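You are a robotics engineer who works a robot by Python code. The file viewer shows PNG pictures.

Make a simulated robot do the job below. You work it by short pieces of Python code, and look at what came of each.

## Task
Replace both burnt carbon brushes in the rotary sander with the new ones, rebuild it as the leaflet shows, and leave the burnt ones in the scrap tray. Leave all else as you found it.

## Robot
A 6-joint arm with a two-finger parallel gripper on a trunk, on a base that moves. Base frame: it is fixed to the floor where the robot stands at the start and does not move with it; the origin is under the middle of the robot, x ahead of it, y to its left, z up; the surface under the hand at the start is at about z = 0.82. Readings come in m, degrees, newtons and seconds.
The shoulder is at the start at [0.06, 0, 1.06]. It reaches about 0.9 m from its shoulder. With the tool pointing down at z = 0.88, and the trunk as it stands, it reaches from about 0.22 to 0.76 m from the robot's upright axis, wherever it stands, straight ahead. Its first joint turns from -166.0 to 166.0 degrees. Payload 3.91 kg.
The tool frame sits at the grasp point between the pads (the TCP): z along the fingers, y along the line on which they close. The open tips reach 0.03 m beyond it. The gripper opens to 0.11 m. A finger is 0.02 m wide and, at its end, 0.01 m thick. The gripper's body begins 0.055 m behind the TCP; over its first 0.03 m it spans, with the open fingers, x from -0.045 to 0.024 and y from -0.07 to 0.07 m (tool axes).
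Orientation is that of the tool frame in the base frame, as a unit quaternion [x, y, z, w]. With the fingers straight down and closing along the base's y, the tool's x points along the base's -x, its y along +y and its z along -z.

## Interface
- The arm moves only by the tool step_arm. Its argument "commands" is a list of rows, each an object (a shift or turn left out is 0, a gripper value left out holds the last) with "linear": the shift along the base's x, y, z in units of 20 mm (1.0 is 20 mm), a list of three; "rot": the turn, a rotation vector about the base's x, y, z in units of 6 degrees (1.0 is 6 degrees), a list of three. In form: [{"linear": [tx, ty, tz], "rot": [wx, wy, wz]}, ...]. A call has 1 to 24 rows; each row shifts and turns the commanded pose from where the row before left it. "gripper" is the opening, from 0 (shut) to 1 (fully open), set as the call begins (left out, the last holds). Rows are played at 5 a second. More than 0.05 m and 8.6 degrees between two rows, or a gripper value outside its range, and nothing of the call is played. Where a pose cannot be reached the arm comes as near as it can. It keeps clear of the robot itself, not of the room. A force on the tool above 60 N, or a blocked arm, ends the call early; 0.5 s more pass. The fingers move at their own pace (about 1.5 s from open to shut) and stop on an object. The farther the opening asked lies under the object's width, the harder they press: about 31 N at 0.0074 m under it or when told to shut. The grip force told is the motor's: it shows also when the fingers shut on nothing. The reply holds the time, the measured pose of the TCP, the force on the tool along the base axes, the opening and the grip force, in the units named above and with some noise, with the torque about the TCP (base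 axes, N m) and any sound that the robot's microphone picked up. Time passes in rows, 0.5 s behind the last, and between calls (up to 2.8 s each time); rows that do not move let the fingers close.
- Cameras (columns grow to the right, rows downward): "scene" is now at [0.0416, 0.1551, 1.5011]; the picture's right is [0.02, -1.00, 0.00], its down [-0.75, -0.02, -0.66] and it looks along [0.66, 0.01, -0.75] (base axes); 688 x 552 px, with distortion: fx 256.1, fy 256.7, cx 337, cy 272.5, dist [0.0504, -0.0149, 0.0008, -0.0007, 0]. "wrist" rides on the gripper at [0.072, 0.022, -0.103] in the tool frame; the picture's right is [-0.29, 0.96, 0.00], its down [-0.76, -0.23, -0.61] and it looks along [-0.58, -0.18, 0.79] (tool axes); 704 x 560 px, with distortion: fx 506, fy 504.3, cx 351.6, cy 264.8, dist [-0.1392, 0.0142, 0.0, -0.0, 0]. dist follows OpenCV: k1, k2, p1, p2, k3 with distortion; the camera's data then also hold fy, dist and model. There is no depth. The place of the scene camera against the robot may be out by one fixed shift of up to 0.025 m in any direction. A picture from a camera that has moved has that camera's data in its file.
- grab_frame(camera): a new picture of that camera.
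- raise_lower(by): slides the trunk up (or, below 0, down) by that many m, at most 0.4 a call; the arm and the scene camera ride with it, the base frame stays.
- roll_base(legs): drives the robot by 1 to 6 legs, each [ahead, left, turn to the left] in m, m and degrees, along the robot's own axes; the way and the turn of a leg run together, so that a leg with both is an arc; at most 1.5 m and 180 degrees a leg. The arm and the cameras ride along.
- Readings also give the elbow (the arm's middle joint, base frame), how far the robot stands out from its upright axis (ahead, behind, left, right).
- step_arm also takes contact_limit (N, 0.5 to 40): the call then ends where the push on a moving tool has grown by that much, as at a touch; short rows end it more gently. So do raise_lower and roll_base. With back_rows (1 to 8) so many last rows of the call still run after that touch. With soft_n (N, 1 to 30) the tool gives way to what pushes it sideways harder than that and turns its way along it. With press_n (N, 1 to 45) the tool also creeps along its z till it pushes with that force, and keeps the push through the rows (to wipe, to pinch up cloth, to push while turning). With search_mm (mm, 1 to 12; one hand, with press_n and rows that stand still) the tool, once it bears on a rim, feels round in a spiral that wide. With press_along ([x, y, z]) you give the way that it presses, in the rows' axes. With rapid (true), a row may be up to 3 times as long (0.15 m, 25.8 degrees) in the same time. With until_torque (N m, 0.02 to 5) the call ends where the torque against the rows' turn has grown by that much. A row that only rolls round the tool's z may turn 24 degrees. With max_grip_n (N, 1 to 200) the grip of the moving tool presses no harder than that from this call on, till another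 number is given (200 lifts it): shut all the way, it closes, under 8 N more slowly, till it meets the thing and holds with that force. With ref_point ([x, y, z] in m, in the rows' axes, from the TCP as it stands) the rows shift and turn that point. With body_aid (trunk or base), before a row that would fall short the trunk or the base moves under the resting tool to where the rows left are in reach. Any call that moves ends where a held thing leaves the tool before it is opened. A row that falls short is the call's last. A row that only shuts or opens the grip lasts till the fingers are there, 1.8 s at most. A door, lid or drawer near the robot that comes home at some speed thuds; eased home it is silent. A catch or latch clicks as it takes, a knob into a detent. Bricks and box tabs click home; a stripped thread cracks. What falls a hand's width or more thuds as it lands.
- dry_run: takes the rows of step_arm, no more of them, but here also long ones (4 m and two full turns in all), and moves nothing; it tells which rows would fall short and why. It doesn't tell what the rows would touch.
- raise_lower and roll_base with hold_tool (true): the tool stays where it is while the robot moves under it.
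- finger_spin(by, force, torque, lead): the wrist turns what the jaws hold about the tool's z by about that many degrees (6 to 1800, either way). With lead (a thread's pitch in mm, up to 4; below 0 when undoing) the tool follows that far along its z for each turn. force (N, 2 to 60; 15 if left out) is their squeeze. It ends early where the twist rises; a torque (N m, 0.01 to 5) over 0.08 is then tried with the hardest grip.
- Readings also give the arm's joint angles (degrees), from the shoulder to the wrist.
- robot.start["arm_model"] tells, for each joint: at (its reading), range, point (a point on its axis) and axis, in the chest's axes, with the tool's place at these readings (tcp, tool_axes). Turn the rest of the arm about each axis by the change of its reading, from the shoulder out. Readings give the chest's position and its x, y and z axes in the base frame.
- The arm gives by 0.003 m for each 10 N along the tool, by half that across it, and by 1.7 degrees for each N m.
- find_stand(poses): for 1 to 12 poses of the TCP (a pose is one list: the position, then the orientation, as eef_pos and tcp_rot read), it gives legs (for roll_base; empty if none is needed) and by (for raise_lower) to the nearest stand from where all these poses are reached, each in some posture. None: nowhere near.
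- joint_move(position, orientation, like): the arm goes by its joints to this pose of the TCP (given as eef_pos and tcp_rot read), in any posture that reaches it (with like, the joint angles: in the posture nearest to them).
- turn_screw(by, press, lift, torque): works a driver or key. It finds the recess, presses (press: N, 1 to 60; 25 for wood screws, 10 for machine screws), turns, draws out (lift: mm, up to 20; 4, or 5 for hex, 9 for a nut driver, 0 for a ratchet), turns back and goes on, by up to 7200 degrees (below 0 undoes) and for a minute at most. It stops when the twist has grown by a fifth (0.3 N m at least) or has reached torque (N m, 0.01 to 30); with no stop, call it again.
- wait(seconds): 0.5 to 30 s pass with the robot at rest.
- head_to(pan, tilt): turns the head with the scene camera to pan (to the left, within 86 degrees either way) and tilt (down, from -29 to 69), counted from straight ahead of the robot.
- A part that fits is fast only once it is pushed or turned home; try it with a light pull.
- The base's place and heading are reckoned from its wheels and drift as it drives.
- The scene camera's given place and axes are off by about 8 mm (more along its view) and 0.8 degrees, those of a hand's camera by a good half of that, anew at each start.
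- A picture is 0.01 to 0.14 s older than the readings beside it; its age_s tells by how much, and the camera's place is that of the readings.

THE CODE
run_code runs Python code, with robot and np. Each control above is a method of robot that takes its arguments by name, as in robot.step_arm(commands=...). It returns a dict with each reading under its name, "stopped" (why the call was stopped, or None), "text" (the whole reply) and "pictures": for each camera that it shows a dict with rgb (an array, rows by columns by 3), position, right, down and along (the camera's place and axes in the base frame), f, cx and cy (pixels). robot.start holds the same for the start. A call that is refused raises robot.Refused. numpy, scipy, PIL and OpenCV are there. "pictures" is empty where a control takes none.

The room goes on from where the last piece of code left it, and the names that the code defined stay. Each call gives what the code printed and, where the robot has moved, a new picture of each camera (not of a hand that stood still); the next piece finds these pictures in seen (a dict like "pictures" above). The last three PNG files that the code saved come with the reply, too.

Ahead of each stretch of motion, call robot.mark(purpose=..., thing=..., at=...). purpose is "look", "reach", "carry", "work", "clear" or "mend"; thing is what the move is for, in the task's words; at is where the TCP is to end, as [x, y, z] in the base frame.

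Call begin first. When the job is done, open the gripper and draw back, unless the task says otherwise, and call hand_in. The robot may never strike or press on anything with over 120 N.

Request:
begin()

```text
The code runs in /workdir/runs/start0.
time: 0.0
eef_pos: [0.3344, -0.2141, 1.2839]
tcp_rot: [0.0, 1.0, 0.0, 0.0]
ft_force: [0.1, 1.0, -0.7]
ft_torque: [0.04, -0.02, 0.01]
width: 0.1101
grasp_force: 0.0
joint angles: [37.9, 7.4, 0.0, 66.8, 0.0, 105.8, -37.9]
elbow: [0.073, -0.0133, 1.4239]
trunk travel left (down, up): [-0.5, 0.09]
robot x, y, heading: [0.0045, 0.0034, -0.1]
stands out: [0.389, 0.296, 0.296, 0.296]
chest position: [0.0003, 0.0001, 1.0601]
chest axes: [[1.0, 0.0, -0.0002], [0.0, 1.0, -0.0001], [0.0002, 0.0001, 1.0]]
head pan, tilt: [1.2, 48.9]
at 0 s; pictures: scene, wrist
```

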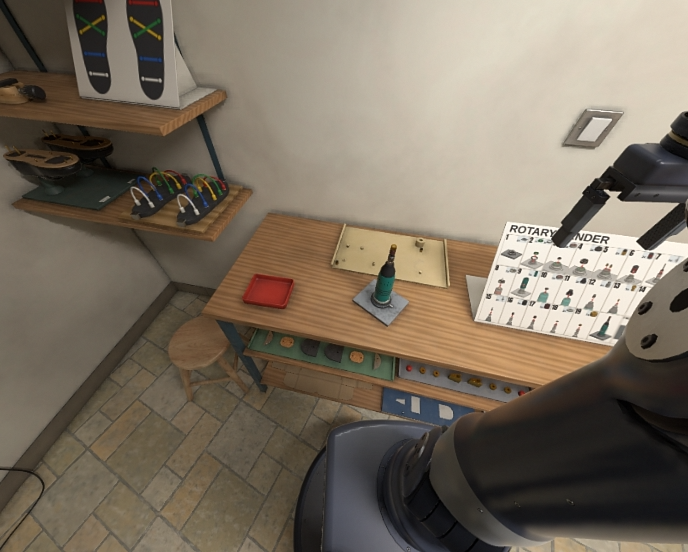

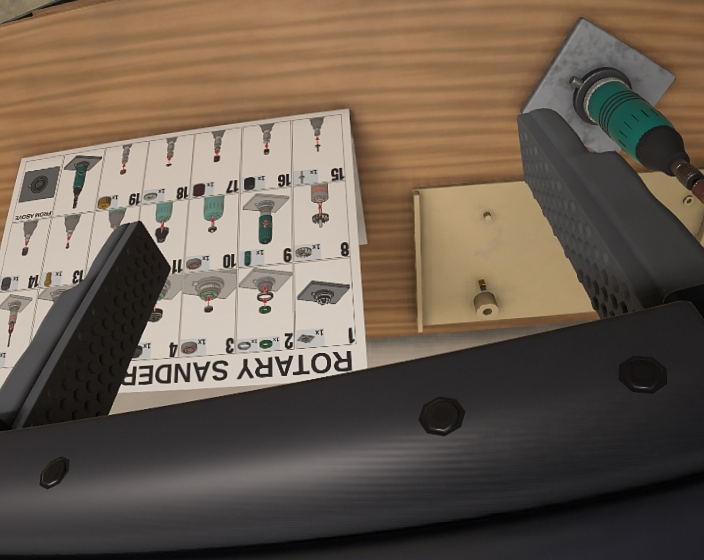

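```python
import numpy as np, cv2, os
from PIL import Image
print(os.getcwd())
s=robot.start
for k,v in s.items():
    if k!='pictures': print(k, v)
for c,p in s['pictures'].items():
    print(c,{k:v for k,v in p.items() if k!='rgb'})
def crop(p,box,sc,name,rot=0):
    im=Image.fromarray(p['rgb']).crop(box)
    im=im.resize((int(im.width*sc),int(im.height*sc)),Image.LANCZOS)
    if rot: im=im.rotate(rot,expand=True)
    im.save(name)
crop(s['pictures']['wrist'],(0,90,380,400),4,'a.png',180)
crop(s['pictures']['scene'],(230,200,480,340),6,'b.png')
crop(s['pictures']['scene'],(460,210,688,360),6,'c.png')
```

```text
/workdir/runs/start0
stopped None
text time: 0.0
eef_pos: [0.3344, -0.2141, 1.2839]
tcp_rot: [0.0, 1.0, 0.0, 0.0]
ft_force: [0.1, 1.0, -0.7]
ft_torque: [0.04, -0.02, 0.01]
width: 0.1101
grasp_force: 0.0
joint angles: [37.9, 7.4, 0.0, 66.8, 0.0, 105.8, -37.9]
elbow: [0.073, -0.0133, 1.4239]
trunk travel left (down, up): [-0.5, 0.09]
robot x, y, heading: [0.0045, 0.0034, -0.1]
stands out: [0.389, 0.296, 0.296, 0.296]
chest position: [0.0003, 0.0001, 1.0601]
chest axes: [[1.0, 0.0, -0.0002], [0.0, 1.0, -0.0001], [0.0002, 0.0001, 1.0]]
head pan, tilt: [1.2, 48.9]
time 0.0
eef_pos [0.3344, -0.2141, 1.2839]
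tcp_rot [0.0, 1.0, 0.0, 0.0]
ft_force [0.1, 1.0, -0.7]
ft_torque [0.04, -0.02, 0.01]
width 0.1101
grasp_force 0.0
joint angles [37.9, 7.4, 0.0, 66.8, 0.0, 105.8, -37.9]
elbow [0.073, -0.0133, 1.4239]
trunk travel left (down, up) [-0.5, 0.09]
robot x, y, heading [0.0045, 0.0034, -0.1]
stands out [0.389, 0.296, 0.296, 0.296]
chest position [0.0003, 0.0001, 1.0601]
chest axes [[1.0, 0.0, -0.0002], [0.0, 1.0, -0.0001], [0.0002, 0.0001, 1.0]]
head pan, tilt [1.2, 48.9]
arm_model {'at': [37.94, 7.36, 0.0, 66.82, 0.0, 105.81, -37.94], 'range': [[-164.0, 164.0], [-84.0, 118.0], [0.0, 0.0], [2.0, 152.0], [-164.0, 164.0], [-115.0, 115.0], [-172.0, 172.0]], 'point': [[0.0598, -0.0001, -0.1655], [0.0598, -0.0001, 0.0002], [0.0708, -0.0087, 0.1085], [0.0731, -0.0105, 0.365], [0.1611, -0.0792, 0.3655], [0.3345, -0.2143, 0.4277], [0.3345, -0.2143, 0.3577]], 'axis': [[0.0002, 0.0001, -1.0], [0.6149, 0.7886, 0.0002], [0.0, 0.0, 0.0], [0.6149, 0.7886, 0.0002], [0.7587, -0.5916, 0.2726], [0.6149, 0.7886, 0.0001], [0.0002, 0.0, -1.0]], 'slides': [False, False, False, False, False, False, False], 'tcp': [0.3345, -0.2143, 0.2227], 'tool_axes': [[-1.0, 0.0001, -0.0002], [0.0001, 1.0, 0.0], [0.0002, 0.0, -1.0]]}
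scene {'position': array([0.0416, 0.1551, 1.5011]), 'right': array([ 2.160e-02, -9.998e-01,  1.000e-04]), 'down': array([-0.7531, -0.0164, -0.6576]), 'along': array([ 0.6575,  0.0142, -0.7533]), 'f': 256.1, 'cx': 337.0, 'cy': 272.5, 'fy': 256.7, 'dist': array([ 0.0504, -0.0149,  0.0008, -0.0007,  0.    ]), 'model': 'radial', 'age_s': 0.094}
wrist {'position': array([ 0.2623, -0.1906,  1.3854]), 'right': array([ 2.899e-01,  9.570e-01, -5.000e-04]), 'down': array([ 0.76  , -0.2299,  0.6079]), 'along': array([ 0.5816, -0.1767, -0.7941]), 'f': 506.0, 'cx': 351.6, 'cy': 264.8, 'fy': 504.3, 'dist': array([-0.1392,  0.0142,  0.    , -0.    ,  0.    ]), 'model': 'radial', 'age_s': 0.104}
at 0 s; pictures: a.png, b.png, c.png
```

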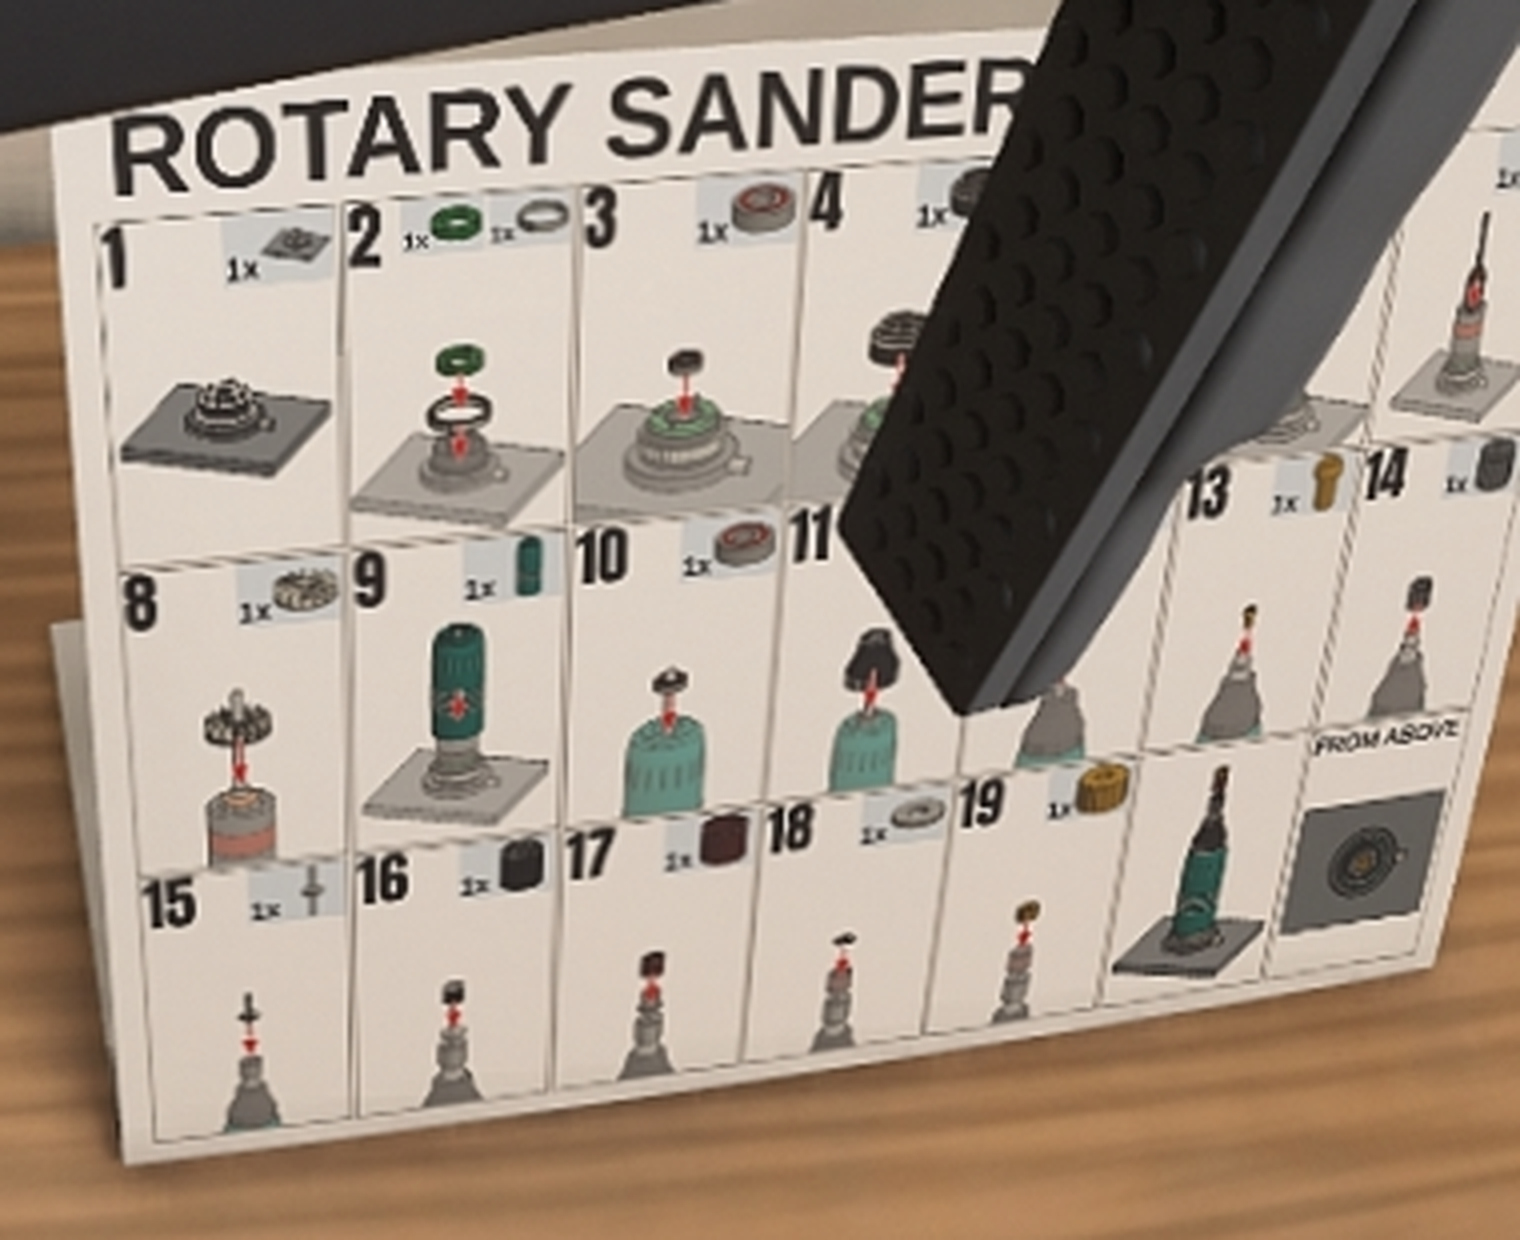

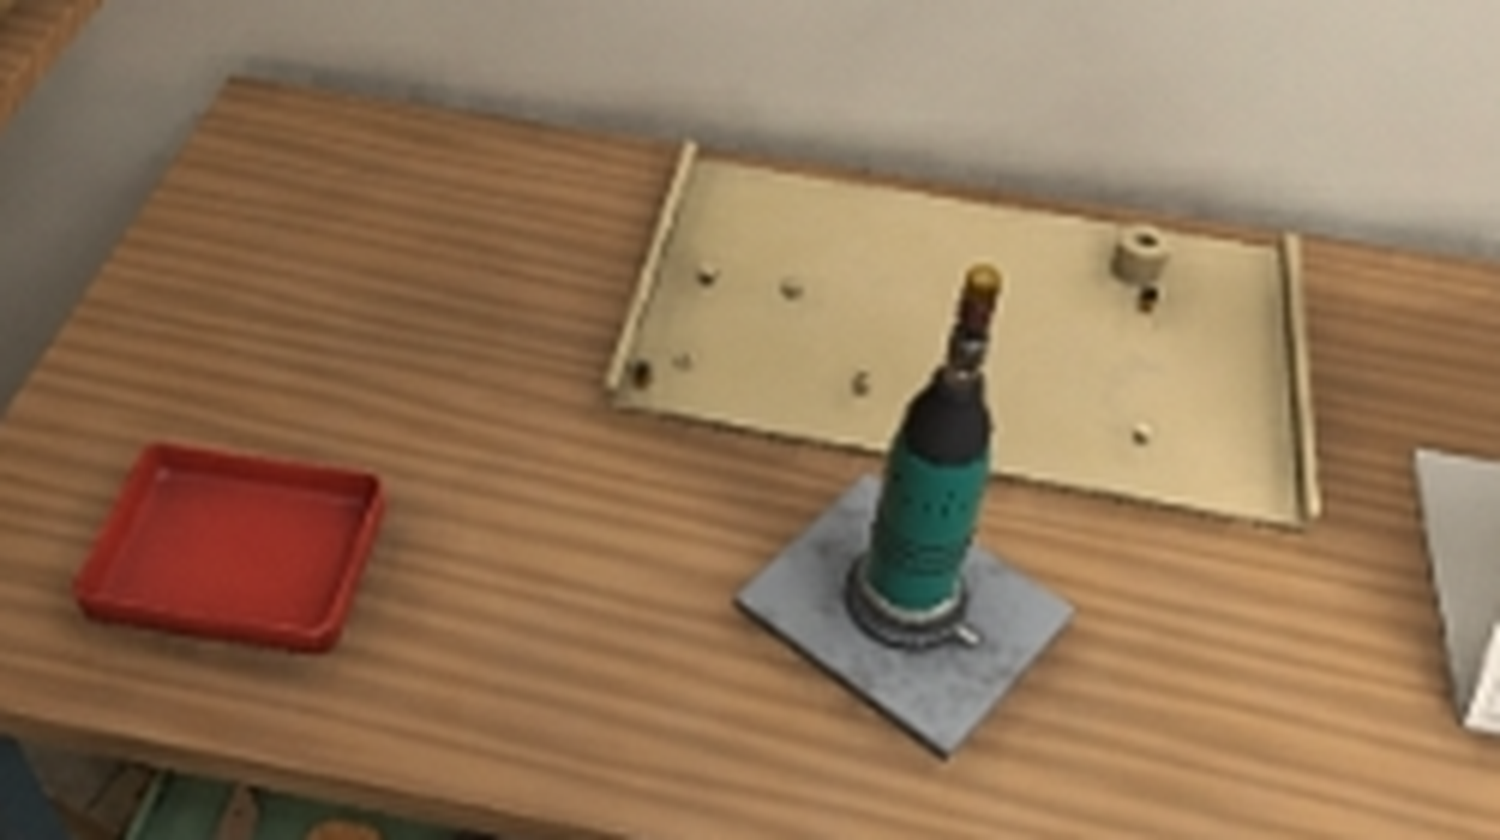

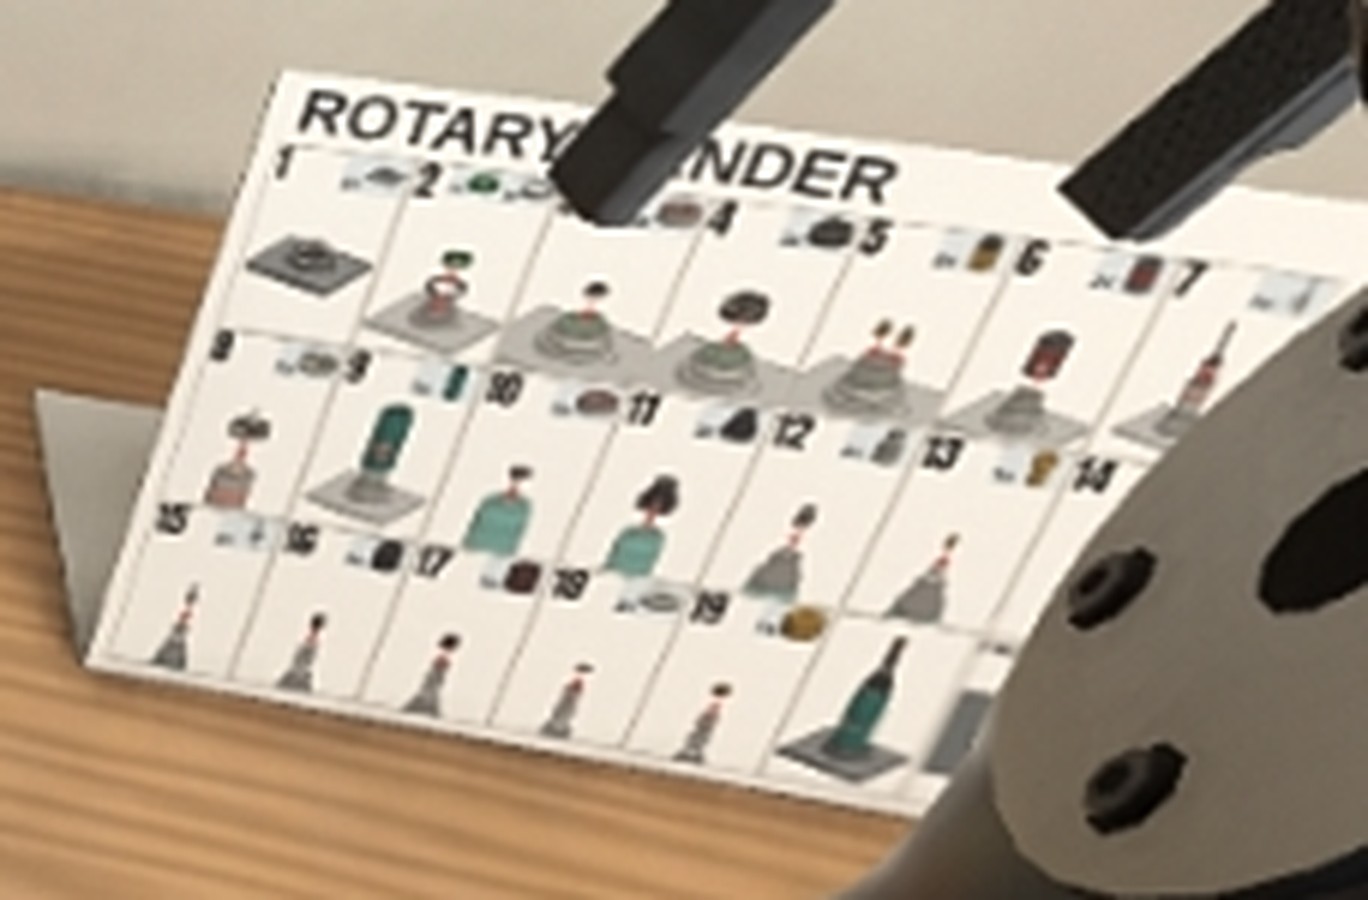

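```python
from scipy.spatial.transform import Rotation as Rot
from PIL import ImageDraw
def Kd(p):
    return np.array([[p['f'],0,p['cx']],[0,p['fy'],p['cy']],[0,0,1.]]), np.array(p['dist'],float)
def Rc(p):
    R=np.stack([p['right'],p['down'],p['along']],1)
    u,_,vt=np.linalg.svd(R); return u@vt
def ray(p,uv):
    K,d=Kd(p)
    x=cv2.undistortPointsIter(np.array(uv,float).reshape(1,1,2),K,d,None,None,(3,100,1e-10)).ravel()
    v=Rc(p)@np.array([x[0],x[1],1.]); return np.array(p['position'],float), v/np.linalg.norm(v)
def onz(p,uv,z):
    o,v=ray(p,uv); return o+v*(z-o[2])/v[2]
def proj(p,P):
    K,d=Kd(p); P=np.atleast_2d(np.array(P,float))
    c=(P-p['position'])@Rc(p)
    uv,_=cv2.projectPoints(c.reshape(-1,1,3),np.zeros(3),np.zeros(3),K,d); return uv.reshape(-1,2).squeeze()
def tri(obs):
    A=np.zeros((3,3));b=np.zeros(3);rs=[]
    for p,uv in obs:
        o,v=ray(p,uv);M=np.eye(3)-np.outer(v,v);A+=M;b+=M@o;rs.append((o,M))
    X=np.linalg.solve(A,b); return X,[float(np.linalg.norm(M@(X-o))) for o,M in rs]
np.set_printoptions(precision=4,suppress=True,linewidth=160)
S0=s['pictures']['scene'];W0=s['pictures']['wrist']
f=lambda x,y:(230+x/6-.5,200+y/6-.5)
for n,uv in dict(plateL=f(737,598),plateN=f(945,750),plateR=f(1075,608),plateF=f(868,478),matNL=f(612,400),matNR=f(1315,522),matFR=f(1292,240),matFL=f(692,150),tray=f(235,550),b1=f(640,382),b2=f(1148,305),holder=f(1138,268),p1=f(707,278),p2=f(792,292),p3=f(683,362),p4=f(860,387),p5=f(1141,437),tabNL=(203,314),tabFL=(268,213),leafNL=(474,321)).items():
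    print(n,onz(S0,uv,0.825))
print(tri([(S0,f(945,750)),(W0,(582,18))]))
print(tri([(S0,f(1075,608)),(W0,(521,110))]))
print(tri([(S0,f(1145,240)),(W0,(487,310))]))
print(tri([(S0,(474,321)),(W0,(349,109))]))
print(tri([(S0,(507,222)),(W0,(367,370))]))
r=robot.grab_frame(camera='wrist'); print(r.keys()); print(r['text'])
crop(W0,(400,0,704,340),4,'a.png',180)
```

```text
plateL [0.5194 0.1161 0.825 ]
plateN [0.4306 0.015  0.825 ]
plateR [ 0.5173 -0.063   0.825 ]
plateF [0.6043 0.0399 0.825 ]
matNL [0.6613 0.1882 0.825 ]
matNR [ 0.5784 -0.2041  0.825 ]
matFR [ 0.812  -0.2503  0.825 ]
matFL [0.8982 0.1408 0.825 ]
tray [0.5458 0.3903 0.825 ]
b1 [0.6764 0.1718 0.825 ]
b2 [ 0.7494 -0.1459  0.825 ]
holder [ 0.7834 -0.146   0.825 ]
p1 [0.7686 0.131  0.825 ]
p2 [0.7568 0.0769 0.825 ]
p3 [0.6936 0.146  0.825 ]
p4 [0.6751 0.0395 0.825 ]
p5 [ 0.6388 -0.1207  0.825 ]
tabNL [0.4565 0.5704 0.825 ]
tabFL [0.9688 0.476  0.825 ]
leafNL [ 0.4499 -0.2438  0.825 ]
(array([0.4256, 0.0155, 0.8304]), [0.0018063502878577094, 0.001806350287857596])
(array([ 0.5128, -0.0621,  0.8288]), [0.001580890001374903, 0.0015808900013747325])
(array([ 0.7908, -0.1464,  0.8458]), [0.0027053010582744914, 0.002705301058274379])
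(array([ 0.4634, -0.2557,  0.8042]), [0.0009528878463556216, 0.0009528878463557324])
(array([ 0.6093, -0.2826,  1.0715]), [0.0042394965328469755, 0.004239496532846923])
dict_keys(['stopped', 'text', 'taken', 'pictures'])
taken
at 0 s; pictures: a.png
```

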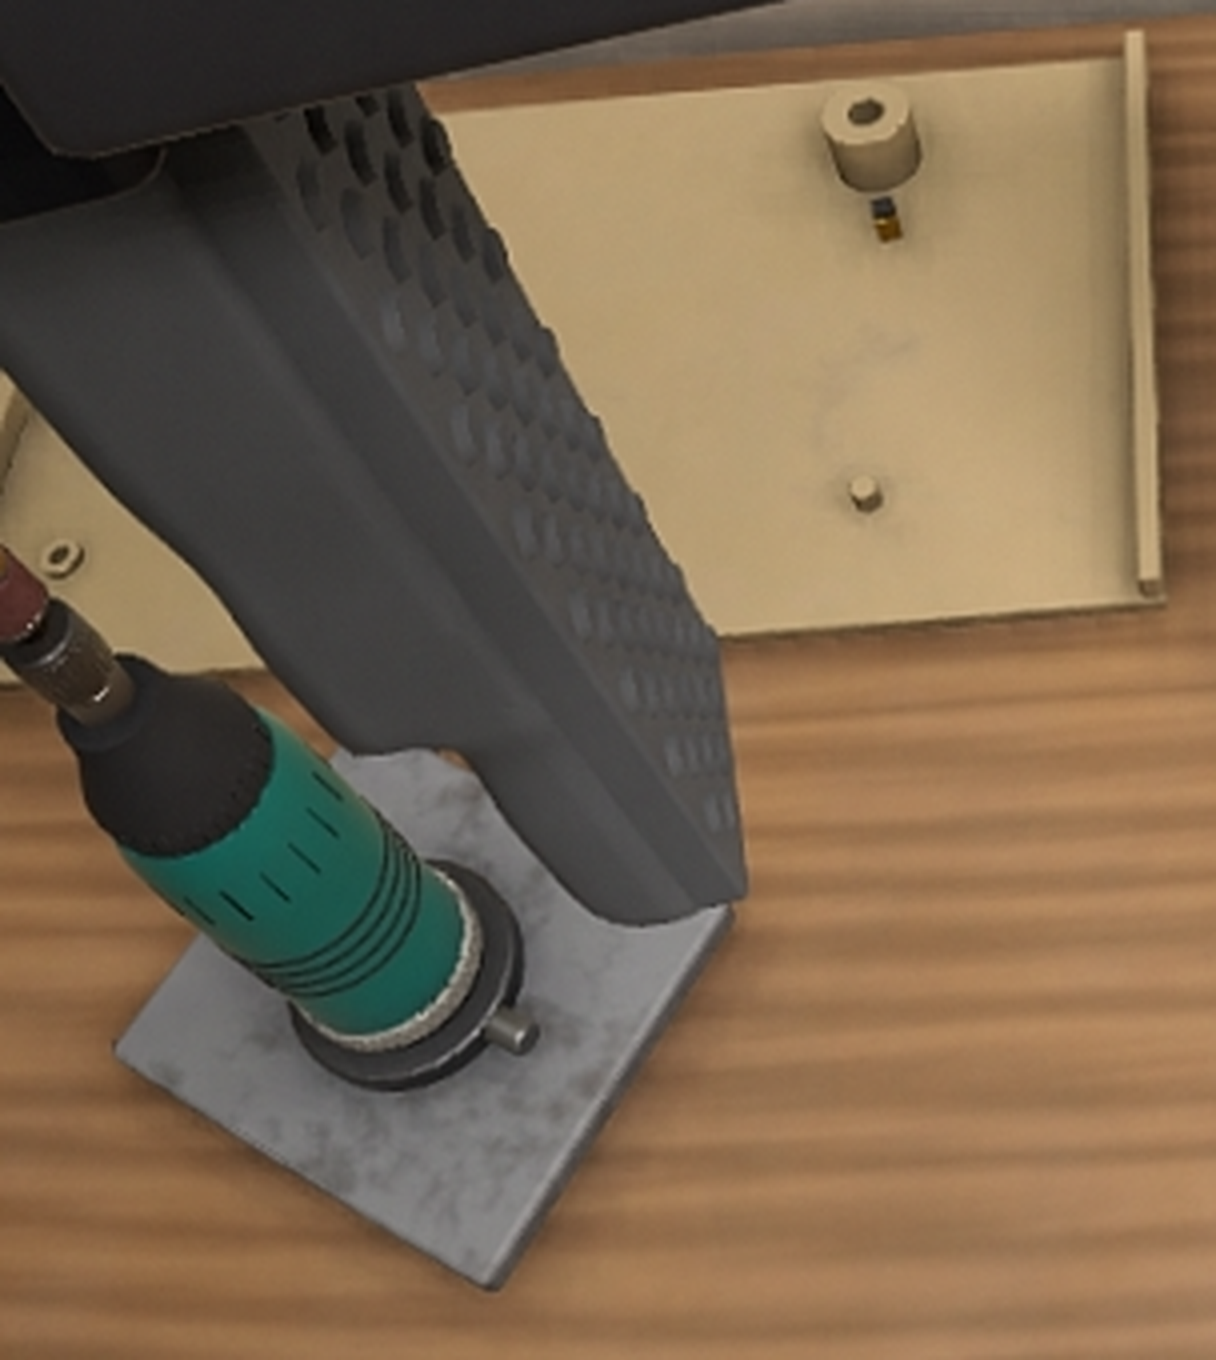

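```python
crop(S0,(180,280,560,470),4,'a.png')
print('leaf',onz(W0,(349,109),0.82),onz(W0,(22,158),0.82),onz(S0,(474,321),0.82))
print('edge',onz(S0,(203,314),0.82),onz(S0,(380,350),0.82),onz(S0,(540,385),0.82))
print('foot',onz(S0,(264,391),0.0))
print('edge w',onz(W0,(60,3),0.82),onz(W0,(3,22),0.82))
Q=[0,1,0,0]
print(robot.find_stand(poses=[[0.79,-0.146,0.95]+Q,[0.77,0.131,0.85]+Q,[0.52,0.03,1.15]+Q,[0.545,0.39,0.87]+Q]))
```

```text
leaf [ 0.4588 -0.2536  0.82  ] [ 0.3865 -0.6731  0.82  ] [ 0.4529 -0.2467  0.82  ]
edge [0.4595 0.5735 0.82  ] [0.3534 0.0421 0.82  ] [ 0.2751 -0.3481  0.82  ]
foot [0.482  0.5651 0.    ]
edge w [ 0.2432 -0.5143  0.82  ] [ 0.2338 -0.5909  0.82  ]
{'stopped': None, 'text': 'legs: None\nby: None', 'legs': None, 'by': None, 'pictures': {}}
at 0 s; pictures: scene, wrist, a.png
```

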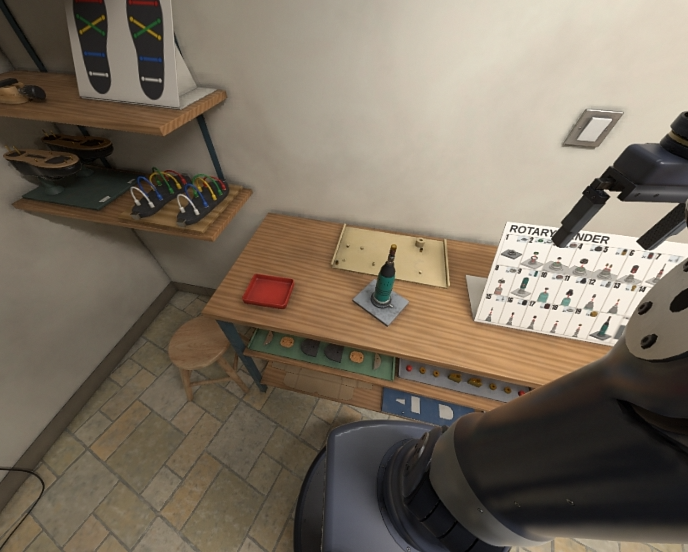

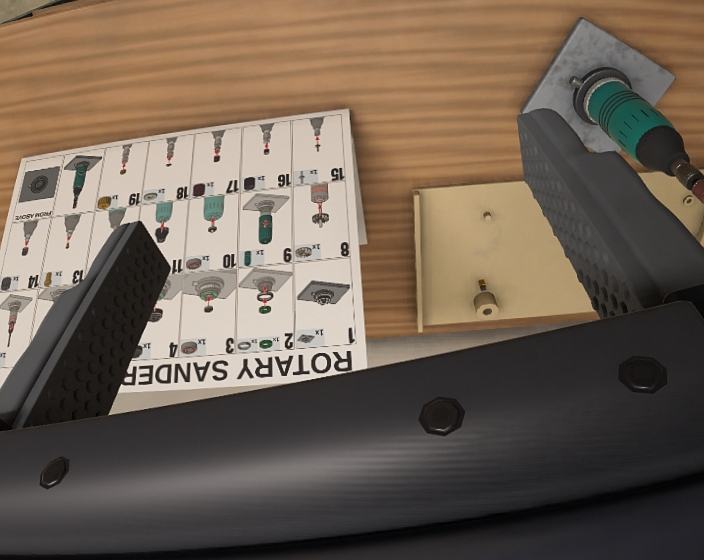

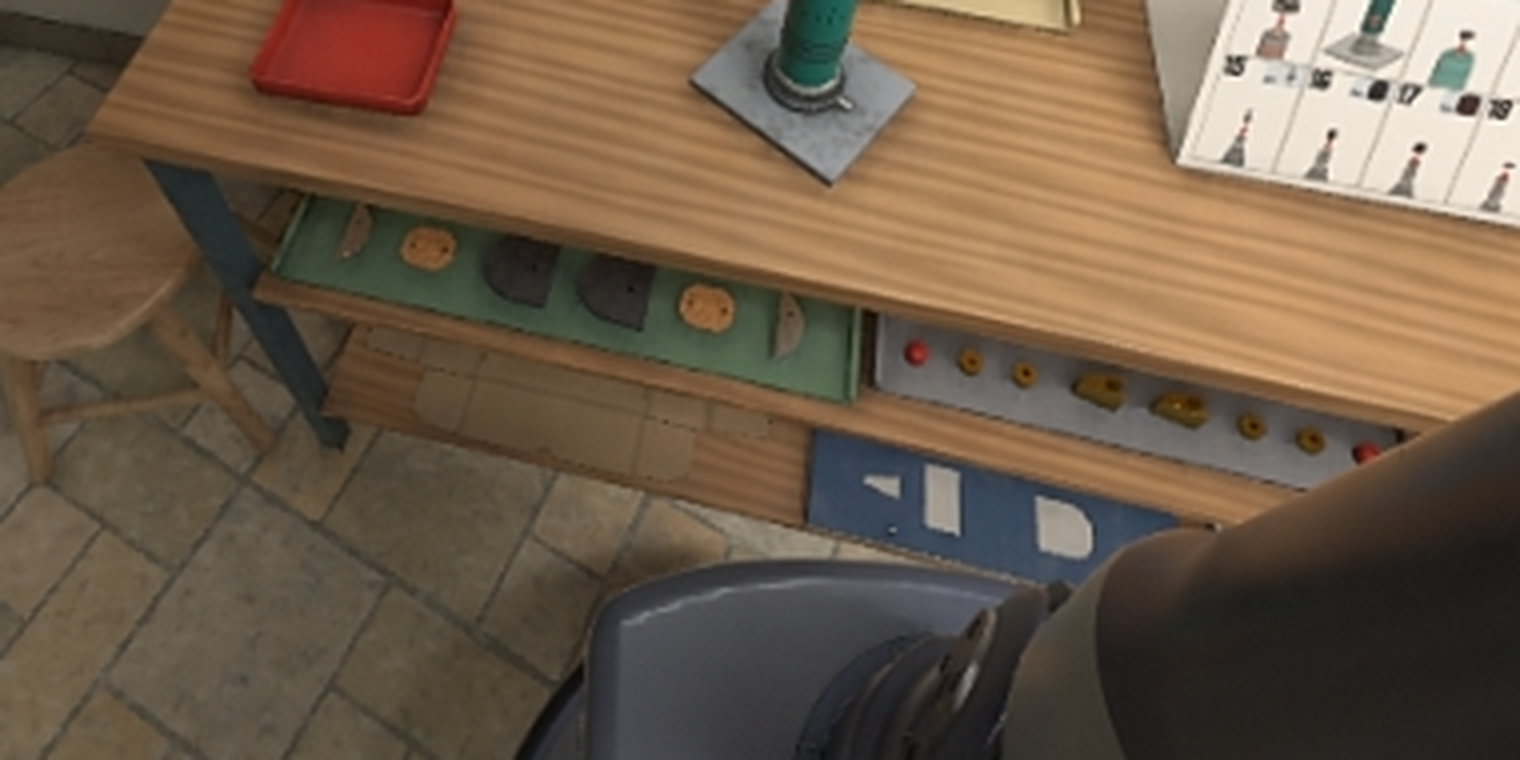

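```python
print('holder top by wrist',onz(W0,(487,310),0.85),onz(W0,(487,310),0.845),'peg5',onz(W0,(488,215),0.83),'b2',onz(W0,(482,283),0.825),'p4',onz(W0,(688,200),0.83))
o,v=ray(S0,(393.5,246.5)); 
for z in (1.0,1.03,1.06,1.09): print(z,onz(S0,(393.5,246.5),z))
for P in ([0.79,-0.146,0.95],[0.77,-0.146,0.93],[0.77,0.131,0.85],[0.75,-0.146,0.85],[0.52,0.03,1.2]):
    print(P,robot.find_stand(poses=[P+Q])['text'])
```

```text
holder top by wrist [ 0.7904 -0.146   0.85  ] [ 0.7953 -0.1456  0.845 ] peg5 [ 0.6422 -0.1209  0.83  ] b2 [ 0.7594 -0.1442  0.825 ] p4 [0.6947 0.1503 0.83  ]
1.0 [0.5803 0.0061 1.    ]
1.03 [0.5481 0.015  1.03  ]
1.06 [0.5158 0.0239 1.06  ]
1.09 [0.4836 0.0328 1.09  ]
[0.79, -0.146, 0.95] legs: None
by: None
[0.77, -0.146, 0.93] legs: None
by: None
[0.77, 0.131, 0.85] legs: [[0.075, 0.15, 0.0]]
by: 0.0
[0.75, -0.146, 0.85] legs: None
by: None
[0.52, 0.03, 1.2] legs: []
by: 0.0
at 0 s; pictures: scene, wrist
```

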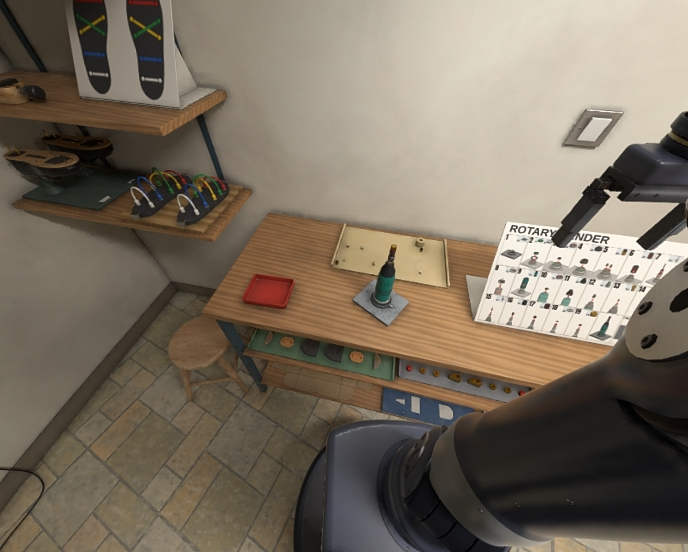

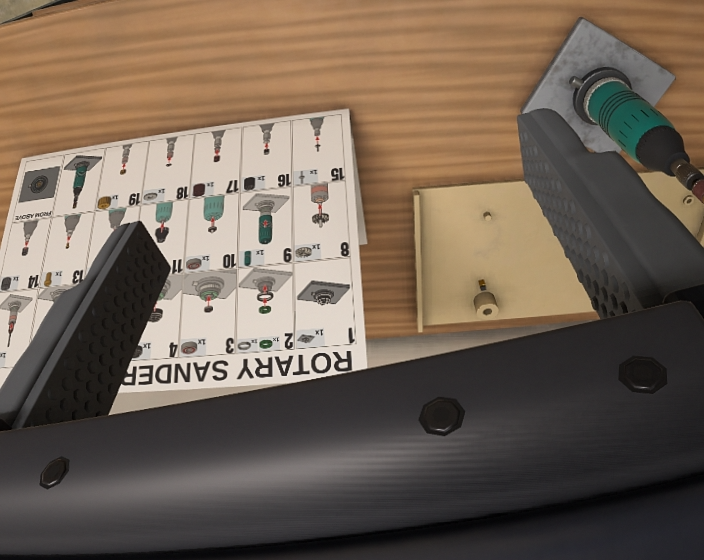

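```python
def Rq(q): return Rot.from_quat(q).as_matrix()
R0=Rq(s['tcp_rot']); p0=np.array(s['eef_pos'])
camR_t=R0.T@Rc(W0); camp_t=R0.T@(W0['position']-p0)
print(camR_t,camp_t)
def vcam(P,R):
    C=R@camR_t
    d=dict(W0); d.update(position=np.array(P)+R@camp_t,right=C[:,0],down=C[:,1],along=C[:,2]); return d
mask=np.zeros((560,704),np.uint8)
for poly in ([(0,350),(85,275),(120,225),(137,221),(170,265),(100,420),(0,440)],[(517,118),(545,108),(580,130),(590,152),(620,150),(704,240),(704,305),(600,320),(545,220)],[(0,430),(704,298),(704,560),(0,560)]):
    cv2.fillPoly(mask,[np.array(poly)],1)
BL=np.array([0.4588,-0.2536,0.82]);BR=np.array([0.3865,-0.6731,0.82])
eu=(BR-BL)/np.linalg.norm(BR-BL); en=np.array([-eu[1],eu[0],0])
# top-left from ray: nearest in plane
from scipy.optimize import least_squares
def res(x):
    T=BL+x[0]*(np.cos(x[1])*np.array([0,0,1])+np.sin(x[1])*en)
    return np.r_[proj(W0,T)-(367,370),(proj(S0,T)-(507,222))]
x=least_squares(res,[0.29,0.5]).x; print(x[0],np.degrees(x[1]),res(x))
ev=np.cos(x[1])*np.array([0,0,1])+np.sin(x[1])*en; LH=x[0]; LW=np.linalg.norm(BR-BL)
def Rdown(yaw=0,tilt=0,roll=0):
    # yaw about z, tilt: fingers lean outward (+x) 
    return (Rot.from_euler('z',yaw,degrees=True)*Rot.from_euler('y',-tilt,degrees=True)*Rot.from_euler('x',roll,degrees=True)).as_matrix()@Rq([0,1,0,0])
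U,V=np.meshgrid(np.linspace(0.02,0.98,42),np.linspace(0.02,0.87,18))
G=BL+U.reshape(-1,1)*LW*eu+V.reshape(-1,1)*LH*ev
wt=np.where(V.ravel()>0.3,1.0,0.5)*np.where((V.ravel()>0.58)&(U.ravel()<0.43),0.1,1)
def score(x,show=False):
    c=vcam(x[:3],Rdown(*x[3:6])); cc=(G-c['position'])@Rc(c)
    uv=proj(c,G); ok=(uv[:,0]>0)&(uv[:,0]<703)&(uv[:,1]>0)&(uv[:,1]<559)&(np.hypot(cc[:,0],cc[:,1])/cc[:,2]<1.1)&(cc[:,2]>0)
    ii=np.clip(uv.astype(int),0,[703,559]); ok&=mask[ii[:,1],ii[:,0]]==0
    a=np.abs(np.cross(proj(c,G+0.001*eu)-uv,proj(c,G+0.001*ev)-uv))**.5
    if show: return uv,ok,a
    return (ok*wt).sum()/wt.sum(), a[ok].mean() if ok.any() else 0
rng=np.random.default_rng(0);best=None
import warnings; warnings.filterwarnings('ignore')
x0=np.array([0.33,-0.45,1.1,-10,25,0.]);bs=-1
for i in range(3000):
    x=x0+rng.normal(size=6)*[.02,.02,.02,4,4,3]*(1 if i<2000 else .3)
    if x[4]>45 or abs(x[5])>20: continue
    f_,a_=score(x); sc=f_**2.5*a_
    if sc>bs: bs=sc;x0=x
print(x0,score(x0))
uv,ok,a=score(x0,True)
im=(255-mask*150)[...,None].repeat(3,2).astype(np.uint8).copy()
for p_,o_ in zip(uv,ok): cv2.circle(im,(int(p_[0]),int(p_[1])),2,(0,150,0) if o_ else (255,0,0),-1)
Image.fromarray(im).save('a.png')
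```

```text
[[-0.2899 -0.76   -0.5816]
 [ 0.957  -0.2299 -0.1767]
 [ 0.0005 -0.6079  0.794 ]] [ 0.0721  0.0235 -0.1015]
0.2985461590788877 30.31954738435549 [ 1.4253 -1.2189  0.0512 -3.0846]
[ 0.3449 -0.4884  1.1437 -6.5074 10.6998  1.5047] (np.float64(0.9290540540540542), np.float64(1.2703214715555478))
at 0 s; pictures: a.png
```

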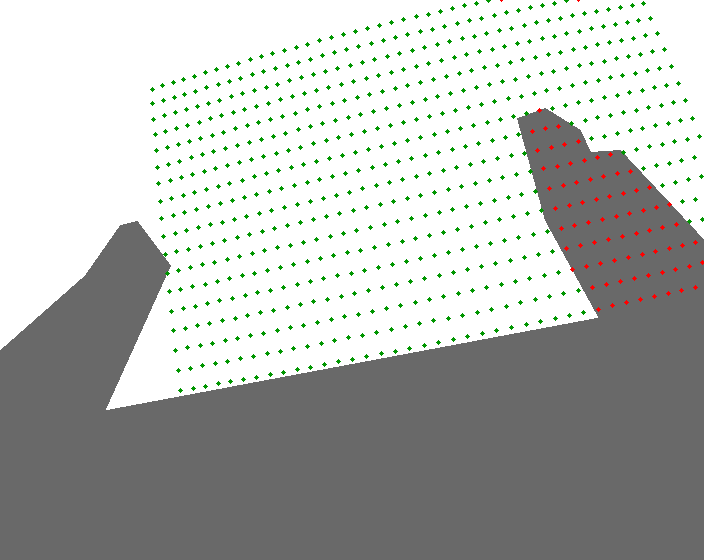

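```python
def best_view(wt_,x0,pw=3):
    global wt
    wt=wt_; bs=-1; x0=np.array(x0,float)
    nn=np.cross(eu,ev); nn*=np.sign(nn[2])
    for i in range(2500):
        x=x0+rng.normal(size=6)*[.02,.02,.02,4,4,3]*(1 if i<1500 else .3)
        if x[4]>32 or abs(x[5])>12 or abs(x[3]+15)>25: continue
        if (x[:3]-BL)@nn<0.10: continue
        uv,ok,a=score(x,True)
        f_=(ok*wt).sum()/wt.sum(); sc=f_**pw*(a*ok*wt).sum()/max((ok*wt).sum(),1e-9)
        if sc>bs: bs=sc;x0=x;out=(f_,sc/f_**pw if f_ else 0)
    return x0,out,(x0[:3]-BL)@nn
u_,v_=U.ravel(),V.ravel()
xa=best_view(((u_>0.43)&(v_>0.3))*1.0+((u_>0.57)&(v_<=0.3))*0.3,[0.33,-0.55,1.1,-10,20,0]);print(xa)
xb=best_view(((u_<0.57)&(v_>0.3)&(v_<0.6))*1.0+((u_<0.57)&(v_<=0.3))*0.5,[0.36,-0.38,1.05,-10,20,0]);print(xb)

st=dict(s); LOG=[]
def upd(r):
    global st
    if 'eef_pos' in r: st=r
    LOG.append({k:v for k,v in r.items() if k!='pictures'}); return r
def pos(): return np.array(st['eef_pos'],float)
def ori(): return Rq(st['tcp_rot'])
def brief(r):
    ks=['time','eef_pos','tcp_rot','ft_force','ft_torque','width','grasp_force']
    known=set(ks)|{'stopped','text','pictures','joint angles','elbow','trunk travel left (down, up)','robot x, y, heading','stands out','chest position','chest axes','head pan, tilt'}
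    print(' | '.join(f'{k}={r[k]}' for k in ks if k in r),'| chest z',r.get('chest position',[0,0,0])[2],'| STOP:',r['stopped'],{k:v for k,v in r.items() if k not in known})
robot.mark(purpose='reach',thing='stand at the bench, within reach of the sander and the parts mat',at=[0.374,-0.214,1.284])
r=upd(robot.roll_base(legs=[[0.04,0,0]])); print(r['text'])
```

```text
(array([ 0.3809, -0.5292,  1.0963, -6.1572, 16.18  ,  1.739 ]), (np.float64(0.9762796504369539), np.float64(1.621488100431189)), np.float64(0.16534711427061585))
(array([ 0.362 , -0.4125,  0.984 ,  9.3788, 30.9328,  9.8704]), (np.float64(0.9861111111111112), np.float64(1.7601805187821196)), np.float64(0.14181200945376607))
time: 1.2
eef_pos: [0.3748, -0.2142, 1.2823]
tcp_rot: [0.0, 1.0, 0.0, 0.0]
ft_force: [-0.3, 0.6, -0.9]
ft_torque: [0.01, 0.0, 0.04]
width: 0.1101
grasp_force: 0.1
joint angles: [37.9, 7.4, 0.0, 66.8, 0.0, 105.8, -37.9]
elbow: [0.1142, -0.0093, 1.426]
trunk travel left (down, up): [-0.5, 0.09]
robot x, y, heading: [0.0384, -0.0006, -0.1]
stands out: [0.389, 0.296, 0.296, 0.296]
chest position: [0.0399, 0.0014, 1.06]
chest axes: [[1.0, 0.0005, -0.0003], [-0.0005, 1.0, -0.0001], [0.0003, 0.0001, 1.0]]
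head pan, tilt: [1.2, 48.9]
at 1 s; pictures: scene, wrist
```

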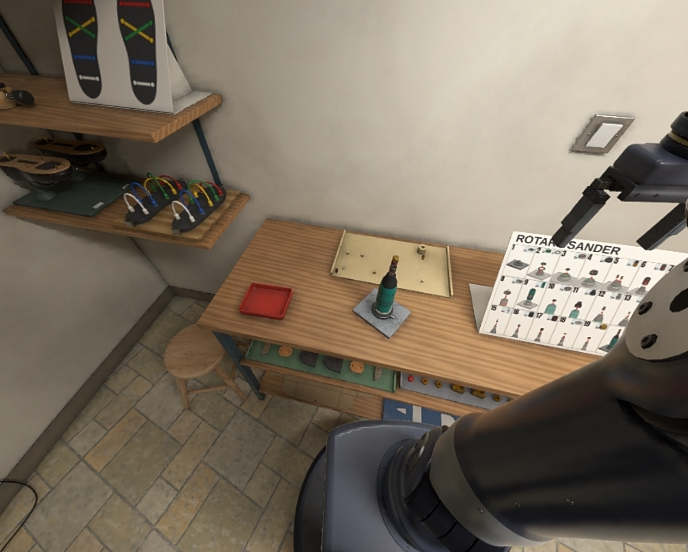

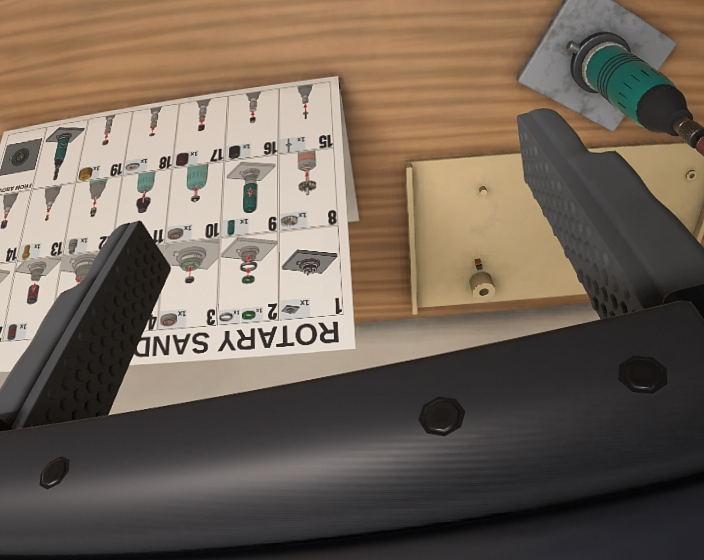

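```python
S1=seen['scene'];W1=seen['wrist']
fr=[robot.grab_frame(camera='wrist')['pictures']['wrist'] for i in range(5)]
for p in [W1]+fr: print(p['position'],p['right'],p['along'],p['age_s'])
print([float(np.std(fr[0]['rgb'].astype(float)-p['rgb'])) for p in fr])
print(W1['position']-W0['position'],S1['position']-S0['position'])
```

```text
[ 0.3026 -0.1925  1.3841] [0.2901 0.957  0.0004] [ 0.5811 -0.1758 -0.7946] 0.084
[ 0.3026 -0.1925  1.3841] [0.2901 0.957  0.0004] [ 0.5811 -0.1758 -0.7946] 0.084
[ 0.3026 -0.1925  1.3841] [0.2901 0.957  0.0004] [ 0.5811 -0.1758 -0.7946] 0.084
[ 0.3026 -0.1925  1.3841] [0.2901 0.957  0.0004] [ 0.5811 -0.1758 -0.7946] 0.084
[ 0.3026 -0.1925  1.3841] [0.2901 0.957  0.0004] [ 0.5811 -0.1758 -0.7946] 0.084
[ 0.3026 -0.1925  1.3841] [0.2901 0.957  0.0004] [ 0.5811 -0.1758 -0.7946] 0.084
[0.0, 2.8109364651530737, 2.008197601083632, 5.5161709070324365, 2.929253471415013]
[ 0.0403 -0.0019 -0.0013] [0.0394 0.0001 0.    ]
at 1 s; pictures: none, as the robot has not moved
```

```python
from scipy.spatial.transform import Slerp
from scipy.interpolate import PchipInterpolator
cmdP=np.array([0.3746,-0.2141,1.2831]); cmdR=Rq([0,1,0,0])
def plan(wps,v=0.04,w=7.5,n=None,round_=0.0):
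    """rows along waypoints [(P,R)], eased; v m/row peak, w deg/row peak"""
    Ps=[cmdP]+[np.array(p,float) for p,_ in wps]; Rs=[cmdR]
    for _,R in wps: Rs.append(Rs[-1] if R is None else R)
    rv=[Rot.from_matrix(R@cmdR.T).as_rotvec() for R in Rs]
    d=[max(np.linalg.norm(Ps[i+1]-Ps[i])/v,np.degrees(np.linalg.norm(Rot.from_matrix(Rs[i+1]@Rs[i].T).as_rotvec()))/w,1e-6) for i in range(len(wps))]
    t=np.r_[0,np.cumsum(d)]; X=np.c_[np.array(Ps),np.array(rv)]
    if len(wps)>1 and round_: fn=PchipInterpolator(t,X)
    else: fn=lambda tt:np.stack([np.interp(tt,t,X[:,k]) for k in range(6)],-1)
    N=n or int(np.ceil(t[-1]))+(1 if t[-1]>2 else 0)
    while True:
        wv=np.ones(N)
        if N>3 and n is None: wv[0]=wv[-1]=0.5
        tt=np.r_[0,np.cumsum(wv)]/wv.sum()*t[-1]; Y=fn(tt); rows=[];ok=True
        for i in range(N):
            dp=Y[i+1,:3]-Y[i,:3]; dr=np.degrees((Rot.from_rotvec(Y[i+1,3:])*Rot.from_rotvec(Y[i,3:]).inv()).as_rotvec())
            if np.linalg.norm(dp)>0.049 or np.linalg.norm(dr)>8.5: ok=False
            rows.append(dict(linear=(dp/0.02).tolist(),rot=(dr/6).tolist()))
        if ok: return rows,Ps[-1],Rs[-1]
        N+=1
Z={'linear':[0,0,0],'rot':[0,0,0]}
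def go(wps,v=0.04,w=7.5,n=None,round_=1,still=0,quiet=False,**kw):
    global cmdP,cmdR
    rows,P,R=plan(wps,v,w,n,round_); rows=rows+[Z]*still
    k=int(np.ceil(len(rows)/24)); m=int(np.ceil(len(rows)/k))
    for i in range(k):
        r=upd(robot.step_arm(commands=rows[i*m:(i+1)*m],**kw))
        if r['stopped']: break
    if r['stopped']: cmdP,cmdR=pos(),R
    else: cmdP,cmdR=P,R
    if not quiet:
        brief(r); print('   meas-cmd mm',(pos()-cmdP)*1e3,'deg',np.degrees(Rot.from_matrix(ori()@cmdR.T).as_rotvec()).round(2))
    return r
def dry(wps,**kw):
    rows,P,R=plan(wps,**kw); return robot.dry_run(commands=rows[:24])['text']
SH={}
def shot(name=None,cam='wrist',n=6):
    fr=[robot.grab_frame(camera=cam)['pictures'][cam] for i in range(n)]
    p=dict(fr[-1]); p['f32']=np.mean([q['rgb'].astype(np.float32) for q in fr],0); p['rgb']=p['f32'].round().astype(np.uint8)
    p['cmdP']=cmdP.copy();p['cmdR']=cmdR.copy();p['measP']=pos();p['measR']=ori();p['width']=st['width']
    if name: SH[name]=p; Image.fromarray(p['rgb']).save(f'shot_{name}.png'); 
    return p
PA=xa[0][:3];RA=Rdown(*xa[0][3:])
print(dry([(PA,RA)]))
robot.mark(purpose='look',thing='leaflet, right half',at=PA.tolist())
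r=go([(PA,RA)])
LA=shot('leafA')
crop(LA,(130,0,620,400),3,'a.png',180)
```

```text
every row is in reach
time=4.5 | eef_pos=[0.3803, -0.5294, 1.0959] | tcp_rot=[0.051, 0.989, 0.006, 0.14] | ft_force=[0.7, 0.1, 0.2] | ft_torque=[-0.01, 0.02, -0.01] | width=0.1101 | grasp_force=0.0 | chest z 1.0602 | STOP: None {"joints allow a turn about the tool's z of": [230.0, -110.0]}
   meas-cmd mm [-0.6217 -0.1877 -0.4466] deg [-0.16  0.16 -0.02]
at 5 s; pictures: scene, wrist, shot_leafA.png, a.png
```

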